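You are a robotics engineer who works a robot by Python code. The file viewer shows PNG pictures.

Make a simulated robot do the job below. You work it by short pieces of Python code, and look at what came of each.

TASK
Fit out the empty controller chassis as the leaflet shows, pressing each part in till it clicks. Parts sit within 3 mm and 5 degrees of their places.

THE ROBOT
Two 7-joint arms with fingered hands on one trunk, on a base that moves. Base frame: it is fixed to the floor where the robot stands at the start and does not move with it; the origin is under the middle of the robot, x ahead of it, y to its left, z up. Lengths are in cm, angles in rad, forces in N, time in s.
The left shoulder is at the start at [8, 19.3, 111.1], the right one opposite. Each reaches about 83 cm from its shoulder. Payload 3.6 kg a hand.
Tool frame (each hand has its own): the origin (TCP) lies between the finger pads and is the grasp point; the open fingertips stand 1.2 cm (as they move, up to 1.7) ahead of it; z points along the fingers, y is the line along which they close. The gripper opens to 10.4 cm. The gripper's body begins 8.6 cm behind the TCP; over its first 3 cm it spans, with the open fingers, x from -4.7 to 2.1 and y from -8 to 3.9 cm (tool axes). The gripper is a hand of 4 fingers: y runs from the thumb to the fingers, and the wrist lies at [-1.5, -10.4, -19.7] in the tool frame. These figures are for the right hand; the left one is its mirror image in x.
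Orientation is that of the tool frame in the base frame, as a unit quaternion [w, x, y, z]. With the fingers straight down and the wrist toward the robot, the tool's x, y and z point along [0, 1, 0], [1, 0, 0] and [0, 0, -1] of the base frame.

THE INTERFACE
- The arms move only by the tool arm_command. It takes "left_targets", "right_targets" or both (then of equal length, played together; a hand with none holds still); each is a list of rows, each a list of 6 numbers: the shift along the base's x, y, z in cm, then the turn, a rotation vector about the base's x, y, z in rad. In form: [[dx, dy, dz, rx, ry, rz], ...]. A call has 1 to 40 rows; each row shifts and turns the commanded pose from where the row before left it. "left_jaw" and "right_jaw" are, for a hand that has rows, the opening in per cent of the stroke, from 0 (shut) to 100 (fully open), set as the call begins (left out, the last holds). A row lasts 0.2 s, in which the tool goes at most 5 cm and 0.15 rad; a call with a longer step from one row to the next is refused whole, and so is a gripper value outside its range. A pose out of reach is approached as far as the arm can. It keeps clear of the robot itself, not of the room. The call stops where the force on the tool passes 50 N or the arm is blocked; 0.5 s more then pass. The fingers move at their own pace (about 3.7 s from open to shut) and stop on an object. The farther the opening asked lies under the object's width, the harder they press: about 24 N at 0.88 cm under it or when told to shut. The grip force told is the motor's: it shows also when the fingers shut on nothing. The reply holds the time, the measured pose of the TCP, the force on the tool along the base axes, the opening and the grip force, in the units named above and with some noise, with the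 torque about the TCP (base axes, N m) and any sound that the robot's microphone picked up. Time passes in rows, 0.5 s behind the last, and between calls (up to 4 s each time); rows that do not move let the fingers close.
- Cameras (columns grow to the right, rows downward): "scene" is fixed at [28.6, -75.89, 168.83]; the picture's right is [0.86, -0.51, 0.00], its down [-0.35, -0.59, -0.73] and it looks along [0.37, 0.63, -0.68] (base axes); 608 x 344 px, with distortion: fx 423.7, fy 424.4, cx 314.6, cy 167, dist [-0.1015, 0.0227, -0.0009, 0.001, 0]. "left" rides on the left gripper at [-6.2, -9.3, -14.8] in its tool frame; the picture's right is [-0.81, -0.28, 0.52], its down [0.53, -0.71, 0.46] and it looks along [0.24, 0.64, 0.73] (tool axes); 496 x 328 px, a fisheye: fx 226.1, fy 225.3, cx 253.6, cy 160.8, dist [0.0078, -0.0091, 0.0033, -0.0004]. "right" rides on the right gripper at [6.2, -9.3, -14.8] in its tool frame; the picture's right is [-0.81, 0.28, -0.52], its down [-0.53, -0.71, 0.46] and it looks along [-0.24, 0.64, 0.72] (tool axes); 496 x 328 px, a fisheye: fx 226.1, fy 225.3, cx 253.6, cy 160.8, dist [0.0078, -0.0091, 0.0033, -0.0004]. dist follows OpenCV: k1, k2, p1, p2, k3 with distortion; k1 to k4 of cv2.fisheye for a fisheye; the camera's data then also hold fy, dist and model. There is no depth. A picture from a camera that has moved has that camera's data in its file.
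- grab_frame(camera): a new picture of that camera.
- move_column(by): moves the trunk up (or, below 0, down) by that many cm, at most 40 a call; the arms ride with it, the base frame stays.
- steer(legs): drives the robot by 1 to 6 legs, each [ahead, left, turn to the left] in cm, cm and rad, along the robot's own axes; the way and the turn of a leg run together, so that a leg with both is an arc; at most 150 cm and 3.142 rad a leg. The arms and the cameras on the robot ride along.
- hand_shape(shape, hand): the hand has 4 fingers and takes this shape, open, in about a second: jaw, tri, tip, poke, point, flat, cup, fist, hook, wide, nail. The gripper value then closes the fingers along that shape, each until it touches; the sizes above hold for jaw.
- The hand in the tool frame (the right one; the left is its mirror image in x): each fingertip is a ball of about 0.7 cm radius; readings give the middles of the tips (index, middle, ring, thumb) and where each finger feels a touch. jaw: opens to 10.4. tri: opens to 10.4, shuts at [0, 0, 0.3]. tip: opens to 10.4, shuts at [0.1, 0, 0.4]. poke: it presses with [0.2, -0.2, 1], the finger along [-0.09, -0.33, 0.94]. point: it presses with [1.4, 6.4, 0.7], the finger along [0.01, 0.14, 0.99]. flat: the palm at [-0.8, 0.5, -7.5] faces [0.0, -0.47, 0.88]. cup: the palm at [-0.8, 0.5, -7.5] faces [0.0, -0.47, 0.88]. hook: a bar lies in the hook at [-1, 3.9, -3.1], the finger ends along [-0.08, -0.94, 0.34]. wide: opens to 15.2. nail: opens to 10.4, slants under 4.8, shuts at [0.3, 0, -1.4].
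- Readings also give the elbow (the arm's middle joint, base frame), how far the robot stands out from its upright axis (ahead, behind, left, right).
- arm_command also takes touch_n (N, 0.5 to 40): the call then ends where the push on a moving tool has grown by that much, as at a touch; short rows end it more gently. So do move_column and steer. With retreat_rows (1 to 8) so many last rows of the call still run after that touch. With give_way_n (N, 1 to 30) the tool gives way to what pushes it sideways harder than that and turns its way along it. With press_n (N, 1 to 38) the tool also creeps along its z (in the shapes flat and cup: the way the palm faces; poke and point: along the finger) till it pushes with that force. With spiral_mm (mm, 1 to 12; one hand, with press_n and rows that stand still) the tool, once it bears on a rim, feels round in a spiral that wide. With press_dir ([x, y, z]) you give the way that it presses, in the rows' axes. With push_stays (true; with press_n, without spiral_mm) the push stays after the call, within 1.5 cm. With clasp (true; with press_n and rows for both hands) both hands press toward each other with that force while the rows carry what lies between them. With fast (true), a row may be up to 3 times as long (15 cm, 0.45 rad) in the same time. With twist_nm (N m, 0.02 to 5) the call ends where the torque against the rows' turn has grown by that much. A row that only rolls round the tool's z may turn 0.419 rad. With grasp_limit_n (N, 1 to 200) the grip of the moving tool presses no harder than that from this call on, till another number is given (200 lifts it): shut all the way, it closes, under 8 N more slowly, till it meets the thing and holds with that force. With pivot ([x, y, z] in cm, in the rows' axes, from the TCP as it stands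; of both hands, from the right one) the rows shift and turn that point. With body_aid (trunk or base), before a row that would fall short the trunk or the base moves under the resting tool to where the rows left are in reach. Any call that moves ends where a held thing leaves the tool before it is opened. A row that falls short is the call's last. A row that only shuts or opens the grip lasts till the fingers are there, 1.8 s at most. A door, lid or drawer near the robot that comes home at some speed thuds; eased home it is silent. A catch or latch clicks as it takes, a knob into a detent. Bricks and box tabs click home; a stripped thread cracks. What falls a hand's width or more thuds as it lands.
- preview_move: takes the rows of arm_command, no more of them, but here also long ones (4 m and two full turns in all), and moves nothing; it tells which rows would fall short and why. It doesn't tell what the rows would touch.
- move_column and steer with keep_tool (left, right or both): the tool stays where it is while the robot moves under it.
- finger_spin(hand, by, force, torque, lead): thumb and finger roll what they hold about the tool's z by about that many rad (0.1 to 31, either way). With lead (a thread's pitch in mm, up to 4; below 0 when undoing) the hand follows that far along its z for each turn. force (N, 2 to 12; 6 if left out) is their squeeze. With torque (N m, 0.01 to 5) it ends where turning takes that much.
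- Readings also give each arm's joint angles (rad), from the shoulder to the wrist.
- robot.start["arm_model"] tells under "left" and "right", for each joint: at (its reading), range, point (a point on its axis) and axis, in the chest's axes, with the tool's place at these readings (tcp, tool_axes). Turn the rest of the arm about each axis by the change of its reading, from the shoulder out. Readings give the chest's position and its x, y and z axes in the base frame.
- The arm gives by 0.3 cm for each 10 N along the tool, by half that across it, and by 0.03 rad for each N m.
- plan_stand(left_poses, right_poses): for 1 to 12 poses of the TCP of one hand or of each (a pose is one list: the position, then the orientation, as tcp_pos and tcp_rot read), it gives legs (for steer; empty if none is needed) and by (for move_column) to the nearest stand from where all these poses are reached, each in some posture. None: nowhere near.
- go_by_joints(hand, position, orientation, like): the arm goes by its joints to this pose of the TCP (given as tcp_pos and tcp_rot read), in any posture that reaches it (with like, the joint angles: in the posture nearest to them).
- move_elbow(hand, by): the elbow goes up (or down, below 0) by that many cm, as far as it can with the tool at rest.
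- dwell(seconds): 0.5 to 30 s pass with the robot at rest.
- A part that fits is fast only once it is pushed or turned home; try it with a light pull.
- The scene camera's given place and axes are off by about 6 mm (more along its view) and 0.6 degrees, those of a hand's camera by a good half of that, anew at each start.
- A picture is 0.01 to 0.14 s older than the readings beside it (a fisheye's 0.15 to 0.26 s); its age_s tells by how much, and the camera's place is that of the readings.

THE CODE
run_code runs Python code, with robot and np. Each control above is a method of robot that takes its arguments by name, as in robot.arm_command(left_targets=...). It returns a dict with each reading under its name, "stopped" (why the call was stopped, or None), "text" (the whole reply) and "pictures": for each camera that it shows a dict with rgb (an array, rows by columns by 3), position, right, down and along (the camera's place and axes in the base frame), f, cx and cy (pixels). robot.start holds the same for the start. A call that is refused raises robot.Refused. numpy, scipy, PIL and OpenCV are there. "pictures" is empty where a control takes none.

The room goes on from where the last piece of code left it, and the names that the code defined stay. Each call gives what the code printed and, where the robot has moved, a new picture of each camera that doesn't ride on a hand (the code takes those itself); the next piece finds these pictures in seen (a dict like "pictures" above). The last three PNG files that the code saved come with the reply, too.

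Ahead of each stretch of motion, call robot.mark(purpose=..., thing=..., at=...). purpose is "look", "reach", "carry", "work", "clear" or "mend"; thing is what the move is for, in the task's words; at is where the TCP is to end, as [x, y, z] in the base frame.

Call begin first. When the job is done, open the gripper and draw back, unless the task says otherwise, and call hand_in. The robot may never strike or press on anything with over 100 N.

Request:
begin()

```text
The code runs in /workdir/runs/start0.
time_s: 0.0
left_tcp_pos: [56.6, 14.74, 115.61]
left_tcp_rot: [0.0, 0.708, 0.707, 0.0]
left_force: [0.1, 0.2, 0.6]
left_torque: [-0.03, -0.01, -0.01]
left_opening: 10.37
left_gripper_force: 0.0
left_shape: jaw
left_fingertips: [[-0.65, 5.78, 0.39], [1.2, 5.87, 0.42], [2.79, 5.99, -0.04], [0.03, -5.85, 0.21]]
left_joint angles: [2.161, 0.522, -0.761, 1.637, 1.021, -2.011, 0.77]
left_elbow: [36.01, 33.35, 114.2]
right_tcp_pos: [36.69, -31.76, 119.35]
right_tcp_rot: [0.0, 0.707, 0.707, 0.0]
right_force: [-0.9, -0.1, 0.0]
right_torque: [-0.03, -0.01, 0.0]
right_opening: 10.35
right_gripper_force: 0.0
right_shape: jaw
right_fingertips: [[0.64, 5.77, 0.26], [-1.08, 5.96, 0.42], [-2.83, 5.87, -0.03], [0.0, -5.91, 0.14]]
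right_joint angles: [2.475, 1.302, -0.826, 2.049, -1.426, 2.011, -2.393]
right_elbow: [17.2, -48.87, 116.42]
trunk travel left (down, up): [-34.3, 19.3]
robot x, y, heading: [0.21, -0.35, -0.007]
stands out: [64.2, 27.5, 40.9, 56.0]
chest position: [6.2, -0.12, 112.13]
chest axes: [[0.8478, 0.0, -0.5303], [0.0, 1.0, 0.0], [0.5303, 0.0, 0.8478]]
at 0 s; pictures: scene
```

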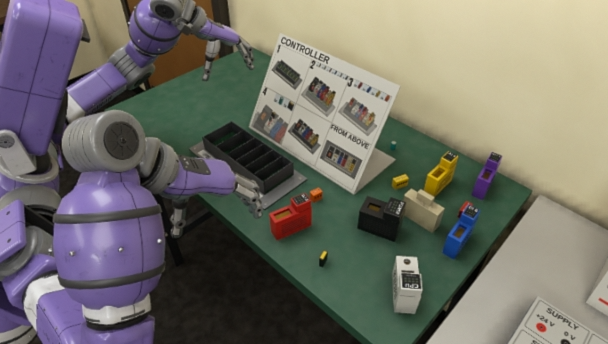

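```python
import cv2, json
from PIL import Image
print(robot.start.keys())
for k,v in robot.start.items():
    if k not in('pictures','text'): print(k,v)
def save(pic,name,scale=2,crop=None):
    im=pic['rgb'] if isinstance(pic,dict) else pic
    if crop: im=im[crop[1]:crop[3],crop[0]:crop[2]]
    im=cv2.resize(np.ascontiguousarray(im),None,fx=scale,fy=scale,interpolation=cv2.INTER_CUBIC)
    Image.fromarray(im).save(name)
S0=robot.grab_frame(camera='scene')['pictures']['scene']
L0=robot.grab_frame(camera='left')['pictures']['left']
R0=robot.grab_frame(camera='right')['pictures']['right']
for p in (S0,L0,R0): print({k:v for k,v in p.items() if k!='rgb'})
save(S0,'s.png',3);save(L0,'l.png',3);save(R0,'r.png',3)
```

```text
dict_keys(['stopped', 'text', 'time_s', 'left_tcp_pos', 'left_tcp_rot', 'left_force', 'left_torque', 'left_opening', 'left_gripper_force', 'left_shape', 'left_fingertips', 'left_joint angles', 'left_elbow', 'right_tcp_pos', 'right_tcp_rot', 'right_force', 'right_torque', 'right_opening', 'right_gripper_force', 'right_shape', 'right_fingertips', 'right_joint angles', 'right_elbow', 'trunk travel left (down, up)', 'robot x, y, heading', 'stands out', 'chest position', 'chest axes', 'pictures', 'arm_model'])
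stopped None
time_s 0.0
left_tcp_pos [56.6, 14.74, 115.61]
left_tcp_rot [0.0, 0.708, 0.707, 0.0]
left_force [0.1, 0.2, 0.6]
left_torque [-0.03, -0.01, -0.01]
left_opening 10.37
left_gripper_force 0.0
left_shape jaw
left_fingertips [[-0.65, 5.78, 0.39], [1.2, 5.87, 0.42], [2.79, 5.99, -0.04], [0.03, -5.85, 0.21]]
left_joint angles [2.161, 0.522, -0.761, 1.637, 1.021, -2.011, 0.77]
left_elbow [36.01, 33.35, 114.2]
right_tcp_pos [36.69, -31.76, 119.35]
right_tcp_rot [0.0, 0.707, 0.707, 0.0]
right_force [-0.9, -0.1, 0.0]
right_torque [-0.03, -0.01, 0.0]
right_opening 10.35
right_gripper_force 0.0
right_shape jaw
right_fingertips [[0.64, 5.77, 0.26], [-1.08, 5.96, 0.42], [-2.83, 5.87, -0.03], [0.0, -5.91, 0.14]]
right_joint angles [2.475, 1.302, -0.826, 2.049, -1.426, 2.011, -2.393]
right_elbow [17.2, -48.87, 116.42]
trunk travel left (down, up) [-34.3, 19.3]
robot x, y, heading [0.21, -0.35, -0.007]
stands out [64.2, 27.5, 40.9, 56.0]
chest position [6.2, -0.12, 112.13]
chest axes [[0.8478, 0.0, -0.5303], [0.0, 1.0, 0.0], [0.5303, 0.0, 0.8478]]
arm_model {'left': {'at': [2.16019, 0.52203, -0.76079, 1.6366, 1.02119, -2.0101, 0.76899], 'range': [[-1.15192, 2.96706], [-0.40143, 2.56563], [-2.56563, 2.56563], [0.03491, 2.51327], [-2.86234, 2.86234], [-2.00713, 2.00713], [-3.00197, 3.00197]], 'point': [[2.0, 12.46, 0.0], [2.0, 19.26, 0.0], [8.74, 23.93, 4.51], [24.14, 33.08, 17.35], [24.7, 28.61, 25.9], [21.49, 16.29, 40.78], [26.63, 16.29, 38.81]], 'axis': [[0.0, -1.0, 0.0], [-0.5559, 0.0, 0.8312], [-0.7205, -0.4987, -0.4819], [0.6836, -0.6278, -0.3724], [0.1639, 0.6292, -0.7598], [-0.2495, -0.7187, -0.649], [-0.9335, 0.0003, 0.3585]], 'slides': [False, False, False, False, False, False, False], 'tcp': [40.8, 14.79, 29.59], 'tool_axes': [[0.0002, 1.0, -0.0003], [0.8481, 0.0, 0.5298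], [0.5298, -0.0003, -0.8481]]}, 'right': {'at': [2.47435, 1.30149, -0.82502, 2.04867, -1.42524, 2.00992, -2.39215], 'range': [[-1.15192, 2.96706], [-0.40143, 2.56563], [-2.56563, 2.56563], [0.03491, 2.51327], [-2.86234, 2.86234], [-2.00713, 2.00713], [-3.00197, 3.00197]], 'point': [[2.0, -12.46, 0.0], [2.0, -19.26, 0.0], [3.54, -28.28, 1.96], [6.86, -48.77, 9.36], [5.68, -45.32, 18.32], [2.55, -33.24, 33.41], [7.69, -33.24, 31.44]], 'axis': [[0.0, -1.0, 0.0], [0.7856, 0.0, -0.6188], [0.1646, -0.964, 0.2089], [-0.9818, -0.1805, -0.0593], [-0.16, 0.6169, 0.7706], [-0.2438, 0.7318, -0.6364], [0.9338, -0.0001, -0.3578]], 'slides': [False, False, False, False, False, False, False], 'tcp': [21.87, -31.74, 22.23], 'tool_axes': [[-0.0001, 1.0, -0.0004], [0.8477, 0.0003, 0.5304], [0.5304, -0.0003, -0.8477]]}}
{'position': array([ 28.6 , -75.89, 168.83]), 'right': array([ 0.8614, -0.508 ,  0.    ]), 'down': array([-0.3463, -0.5873, -0.7316]), 'along': array([ 0.3716,  0.6301, -0.6818]), 'f': 423.7, 'cx': 314.6, 'cy': 167.0, 'fy': 424.4, 'dist': array([-0.1015,  0.0227, -0.0009,  0.001 ,  0.    ]), 'model': 'radial', 'age_s': 0.027}
{'position': array([ 47.32,   8.59, 130.28]), 'right': array([-0.2746, -0.8106, -0.5173]), 'down': array([-0.7135,  0.5323, -0.4556]), 'along': array([ 0.6447,  0.244 , -0.7245]), 'f': 226.1, 'cx': 253.6, 'cy': 160.8, 'fy': 225.3, 'dist': array([ 0.0078, -0.0091,  0.0033, -0.0004]), 'model': 'fisheye', 'age_s': 0.23}
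{'position': array([ 27.34, -25.56, 134.08]), 'right': array([ 0.2743, -0.8103,  0.5179]), 'down': array([-0.7135, -0.5325, -0.4552]), 'along': array([ 0.6446, -0.2447, -0.7243]), 'f': 226.1, 'cx': 253.6, 'cy': 160.8, 'fy': 225.3, 'dist': array([ 0.0078, -0.0091,  0.0033, -0.0004]), 'model': 'fisheye', 'age_s': 0.19}
at 0 s; pictures: s.png, l.png, r.png
```

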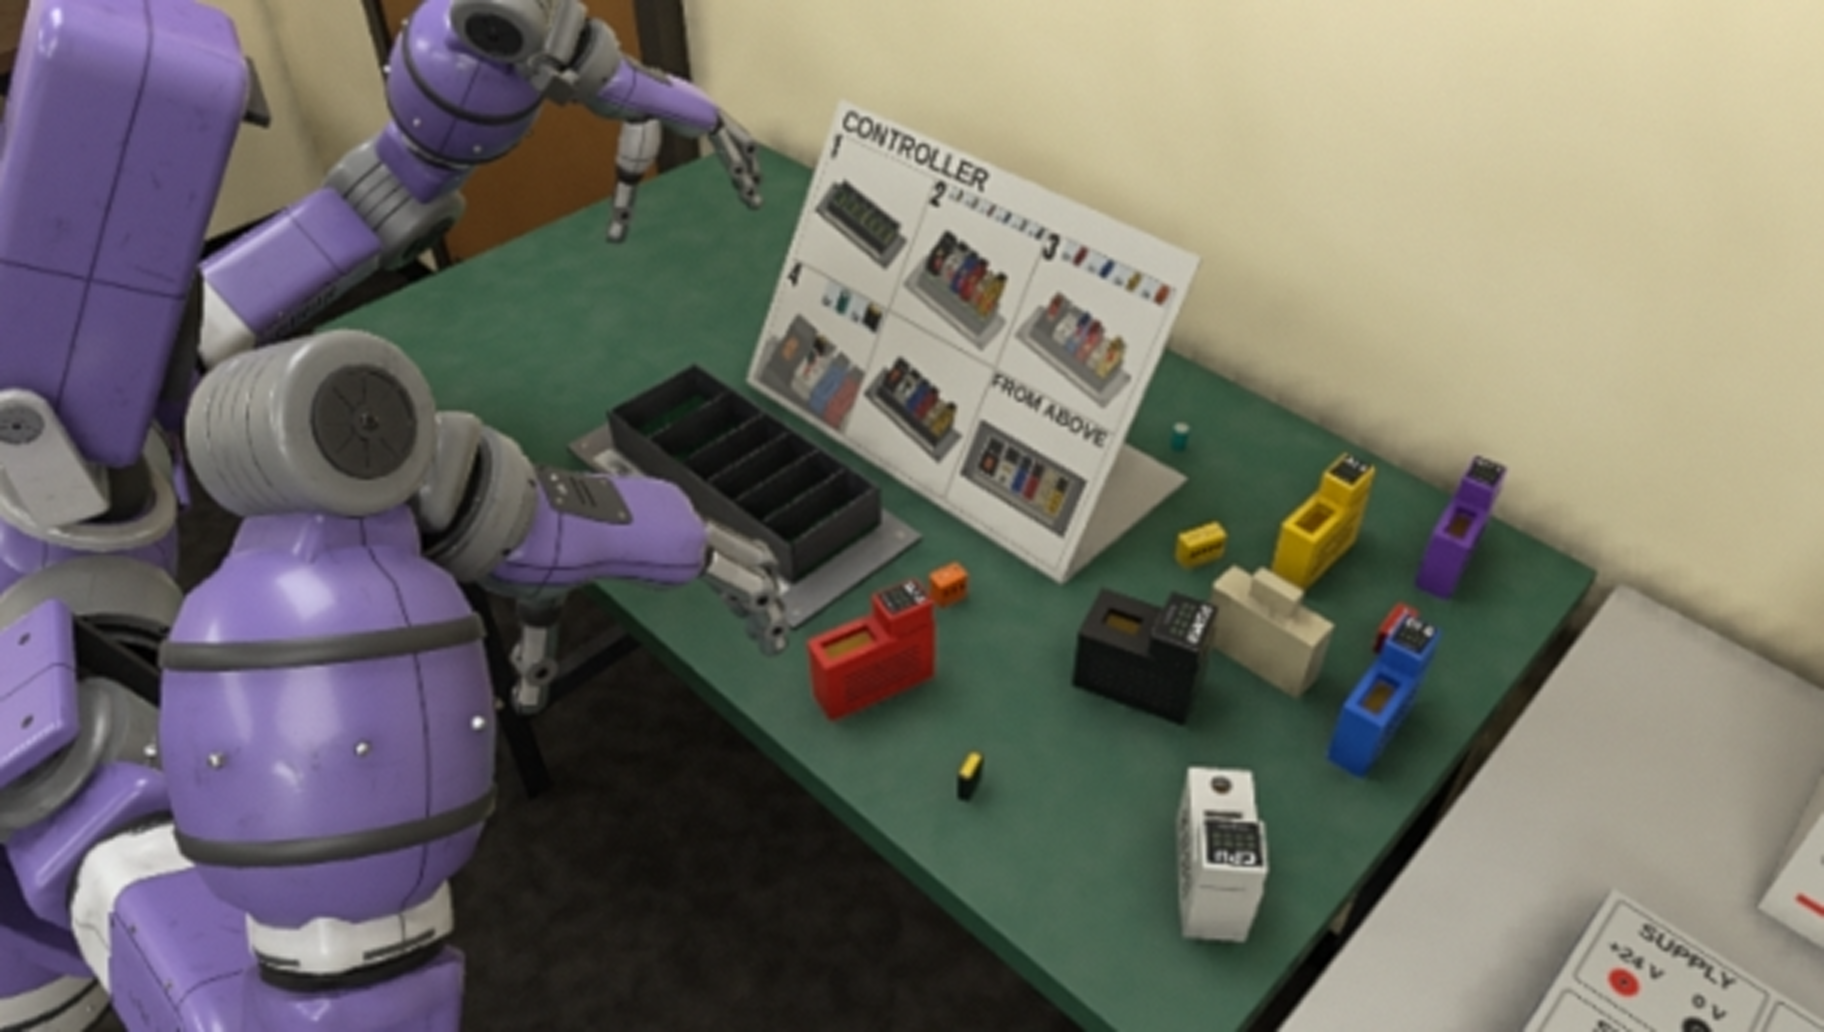

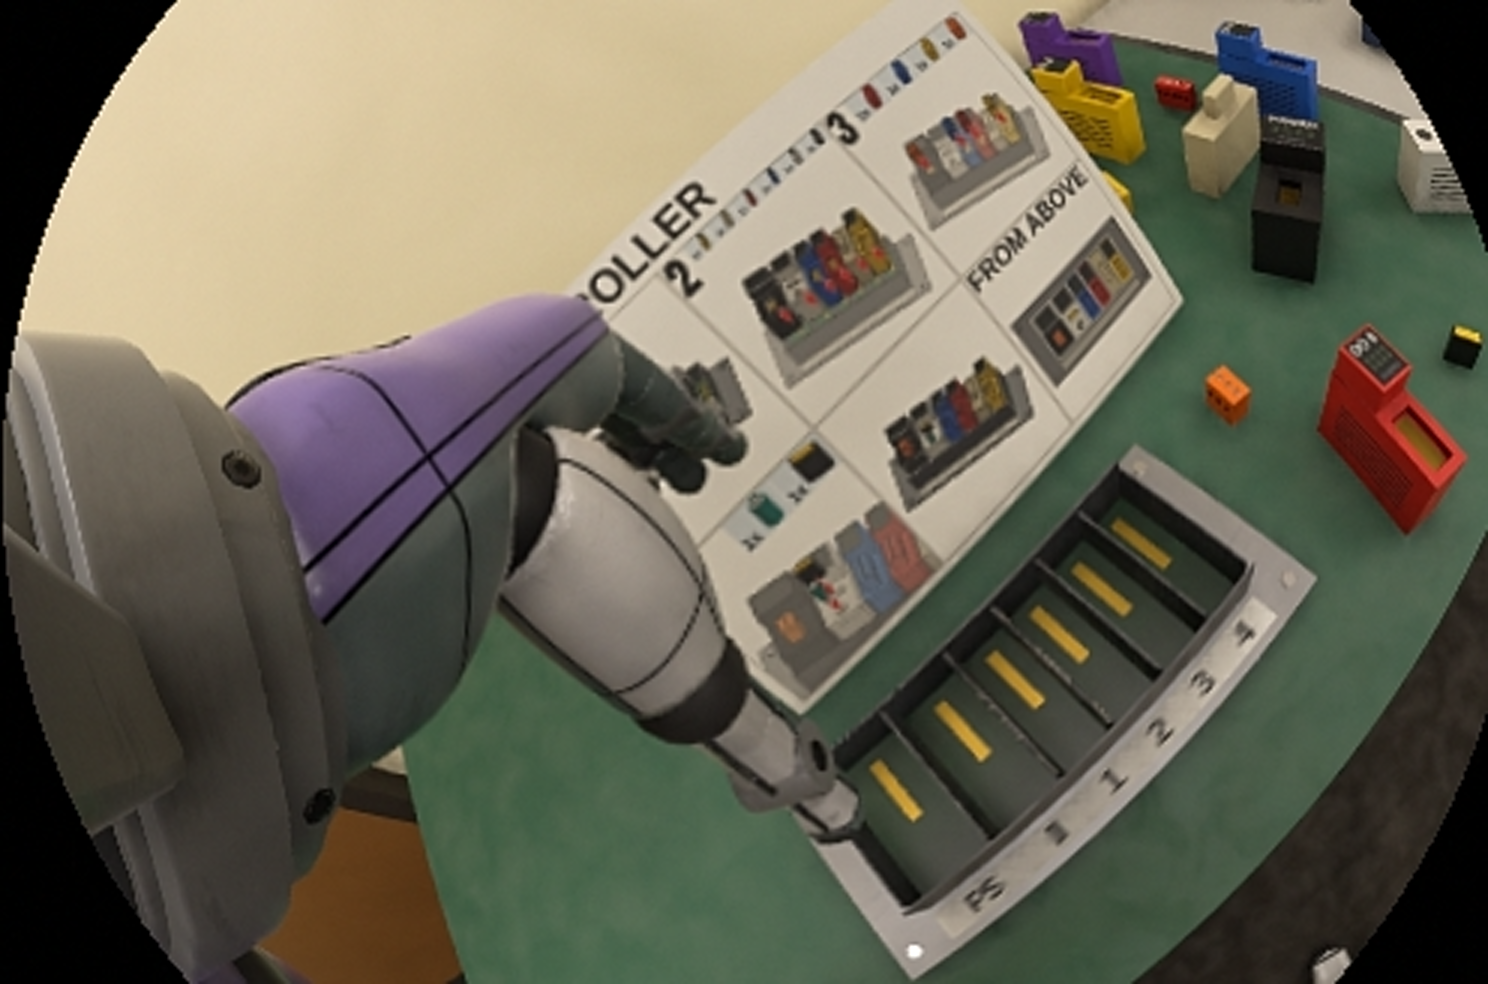

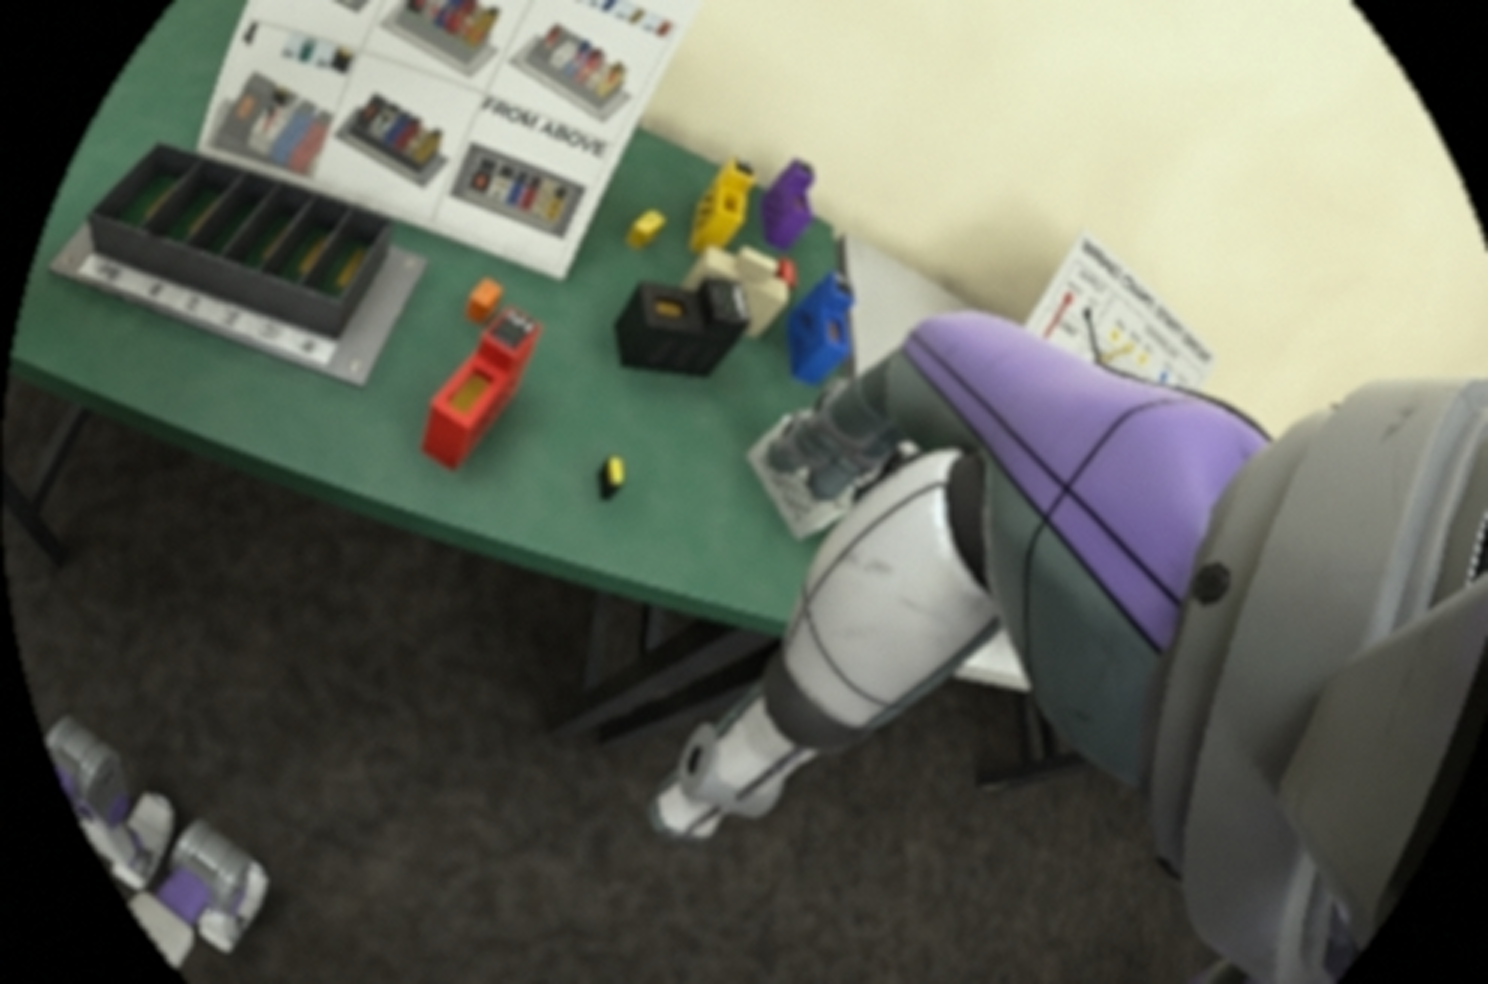

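```python
def grab(cam,n=1):
    ps=[robot.grab_frame(camera=cam)['pictures'][cam] for _ in range(n)]
    p=dict(ps[-1]); p['rgbf']=np.mean([q['rgb'].astype(np.float32) for q in ps],0); p['rgb']=np.clip(p['rgbf']+.5,0,255).astype(np.uint8)
    for k in('position','right','down','along'): p[k]=np.mean([q[k] for q in ps],0)
    p['all']=ps
    return p
import time
t=time.time()
S0=grab('scene',12);L0=grab('left',12);R0=grab('right',12)
print(time.time()-t)
print(np.array([q['position'] for q in L0['all']]))
print(np.std([q['rgb'].astype(float) for q in L0['all']],0).mean(),np.std([q['rgb'].astype(float) for q in S0['all']],0).mean())
print(robot.grab_frame(camera='scene')['text'])
save(S0,'s.png',8,(240,25,410,200));save(L0,'l.png',6,(190,0,400,245));save(S0,'r.png',6,(260,130,540,320))
```

```text
12.636516094207764
[[ 47.32   8.59 130.28]
 [ 47.32   8.59 130.28]
 [ 47.32   8.59 130.28]
 [ 47.32   8.59 130.28]
 [ 47.32   8.59 130.28]
 [ 47.32   8.59 130.28]
 [ 47.32   8.59 130.28]
 [ 47.32   8.59 130.28]
 [ 47.32   8.59 130.28]
 [ 47.32   8.59 130.28]
 [ 47.32   8.59 130.28]
 [ 47.32   8.59 130.28]]
5.142769203508151 0.7166939638043248
taken
at 0 s; pictures: s.png, l.png, r.png
```

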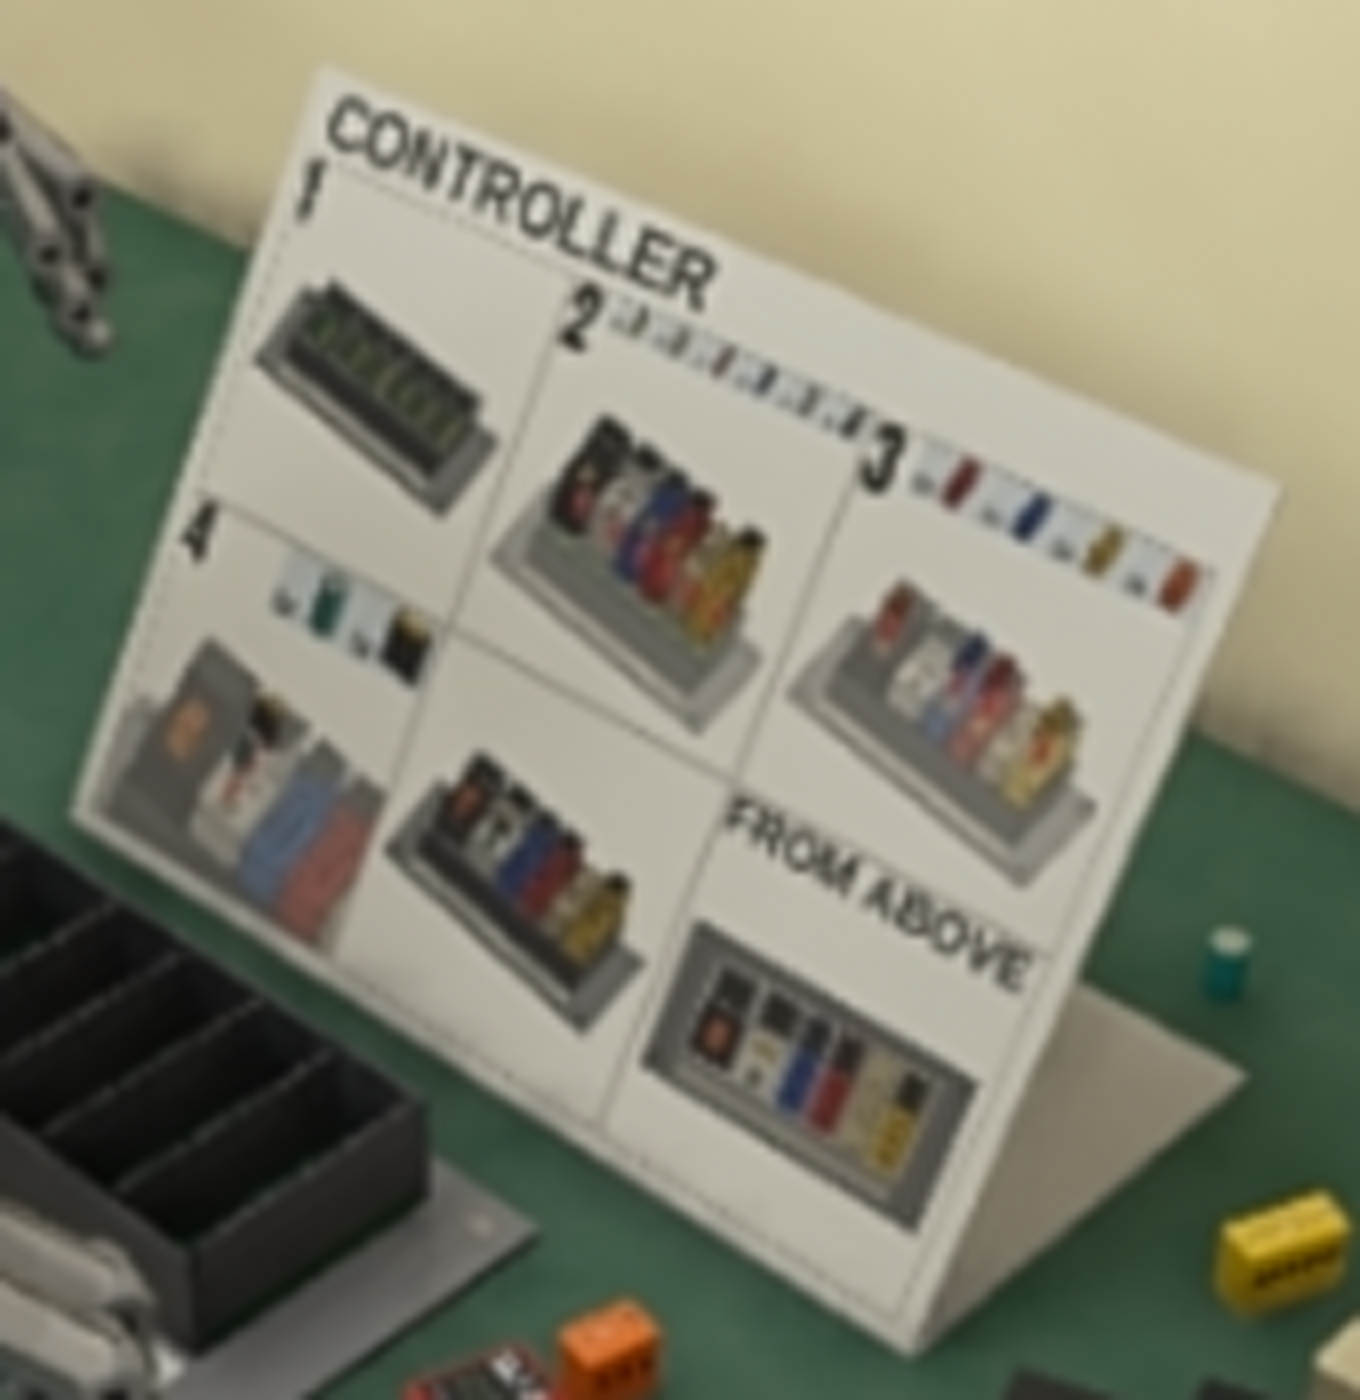

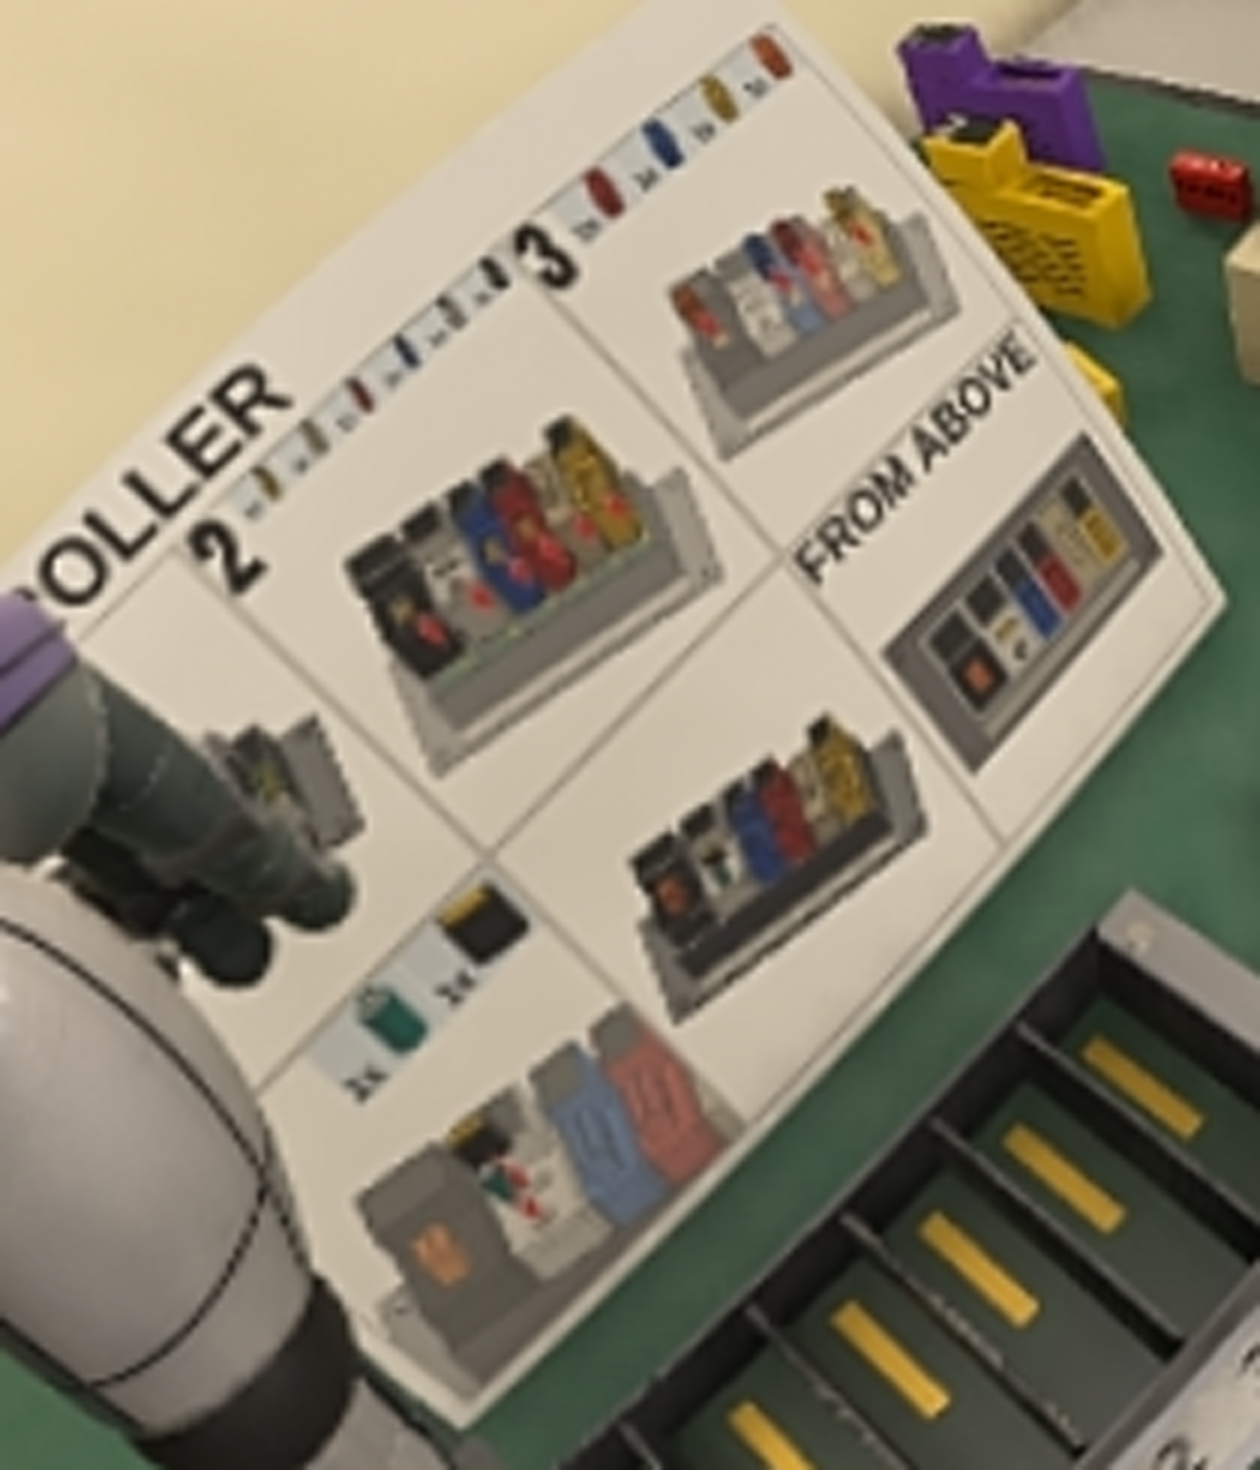

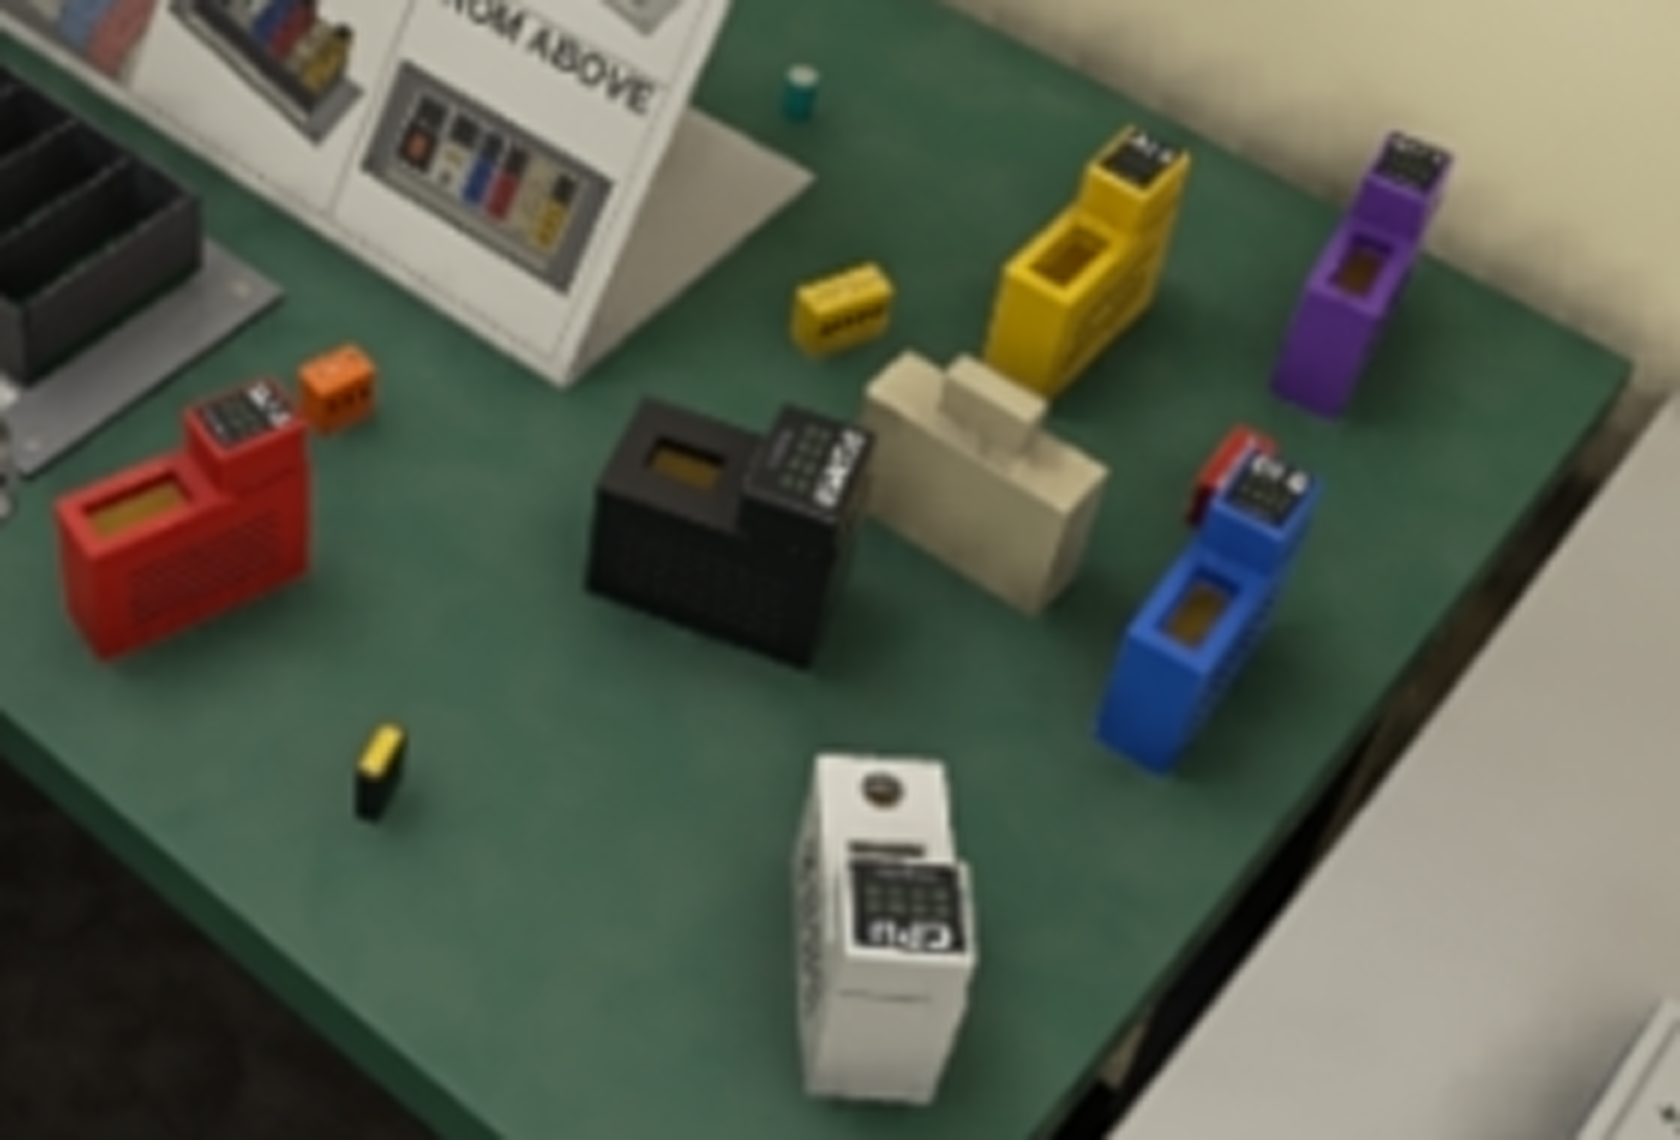

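```python
from scipy.spatial.transform import Rotation as Rot
from scipy.optimize import least_squares
def Kof(p): return np.array([[p['f'],0,p['cx']],[0,p['fy'],p['cy']],[0,0,1.]])
def Rof(p):
    R=np.array([p['right'],p['down'],p['along']],float); U,_,V=np.linalg.svd(R); return U@V
def proj(p,X):
    X=np.atleast_2d(np.array(X,float)); c=(X-p['position'])@Rof(p).T; d=p['dist']
    if p['model']=='fisheye':
        r=np.hypot(c[:,0],c[:,1]); th=np.arctan2(r,c[:,2]); td=th*(1+d[0]*th**2+d[1]*th**4+d[2]*th**6+d[3]*th**8)
        s=td/np.maximum(r,1e-9); x=c[:,0]*s;y=c[:,1]*s
    else:
        a=c[:,0]/c[:,2];b=c[:,1]/c[:,2];r2=a*a+b*b;k=1+d[0]*r2+d[1]*r2**2+d[4]*r2**3
        x=a*k+2*d[2]*a*b+d[3]*(r2+2*a*a);y=b*k+d[2]*(r2+2*b*b)+2*d[3]*a*b
    return np.c_[x*p['f']+p['cx'],y*p['fy']+p['cy']]
def ray(p,uv):
    uv=np.atleast_2d(np.array(uv,float)); d=p['dist']
    if p['model']=='fisheye':
        x=(uv[:,0]-p['cx'])/p['f'];y=(uv[:,1]-p['cy'])/p['fy'];td=np.hypot(x,y);th=td.copy()
        for _ in range(10): th=td/(1+d[0]*th**2+d[1]*th**4+d[2]*th**6+d[3]*th**8)
        s=np.sin(th)/np.maximum(td,1e-9); c=np.c_[x*s,y*s,np.cos(th)]
    else:
        n=cv2.undistortPointsIter(uv.reshape(-1,1,2),Kof(p),np.array(d),None,None,(3,50,1e-9)).reshape(-1,2); c=np.c_[n,np.ones(len(n))]; c/=np.linalg.norm(c,axis=1)[:,None]
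    return c@Rof(p)
def onz(p,uv,z):
    r=ray(p,uv); t=(z-p['position'][2])/r[:,2]; return p['position']+r*t[:,None]
def tri(obs):
    A=np.zeros((3,3));b=np.zeros(3)
    for p,uv in obs:
        r=ray(p,uv)[0];M=np.eye(3)-np.outer(r,r);A+=M;b+=M@p['position']
    X=np.linalg.solve(A,b); return X,[np.round(proj(p,X)[0]-uv,1) for p,uv in obs]
def Z(u,v,s,crop=(0,0)): return np.array([(u+.5)/s-.5+crop[0],(v+.5)/s-.5+crop[1]])
np.set_printoptions(precision=2,suppress=True,linewidth=160)
print('plate back right',tri([(S0,Z(921,538,3)),(L0,Z(1136,444,3)),(R0,Z(428,258,3))]))
print('plate front right',tri([(S0,Z(790,627,3)),(L0,Z(1317,577,3)),(R0,Z(364,383,3))]))
print('plate front left',tri([(S0,Z(568,445,3)),(L0,Z(914,980,3)),(R0,Z(48,266,3))]))
print('leaflet br',tri([(S0,Z(1062,583,3)),(L0,Z(1184,300,3)),(R0,Z(564,280,3))]))
print('leaflet bl',tri([(S0,Z(747,381,3)),(L0,Z(802,714,3))]))
print('card top',tri([(S0,Z(971,765,3)),(L0,Z(1466,333,3)),(R0,Z(615,470,3))]))
print('orange top',tri([(S0,Z(948,574,3)),(L0,Z(1230,380,3)),(R0,Z(487,291,3))]))
save(L0,'l.png',9,(330,0,496,190));save(R0,'r.png',9,(130,40,300,190));save(S0,'s.png',12,(380,130,520,265))
```

```text
plate back right (array([68.97, -3.44, 87.76]), [array([ 0.5, -1.8]), array([0.3, 1.2]), array([0.5, 1.3])])
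plate front right (array([53.92, -7.79, 88.17]), [array([ 1.3, -1.3]), array([0.5, 0.8]), array([-0.4,  1.1])])
plate front left (array([44.59, 25.1 , 87.99]), [array([-0.7, -0.3]), array([ 0.1, -1.1]), array([-0.1,  0.3])])
leaflet br (array([ 76.87, -14.66,  87.54]), [array([ 0.5, -1.3]), array([0.5, 1.2]), array([0.4, 0.5])])
leaflet bl (array([64.91, 26.7 , 86.84]), [array([ 0.3, -0.2]), array([0.2, 0.5])])
card top (array([ 58.89, -28.75,  90.3 ]), [array([ 0.8, -1.5]), array([0.4, 1.5]), array([0.7, 0.8])])
orange top (array([ 67.38, -10.9 ,  90.39]), [array([ 0.5, -1.4]), array([0.4, 1.6]), array([0.8, 0.7])])
at 0 s; pictures: l.png, r.png, s.png
```

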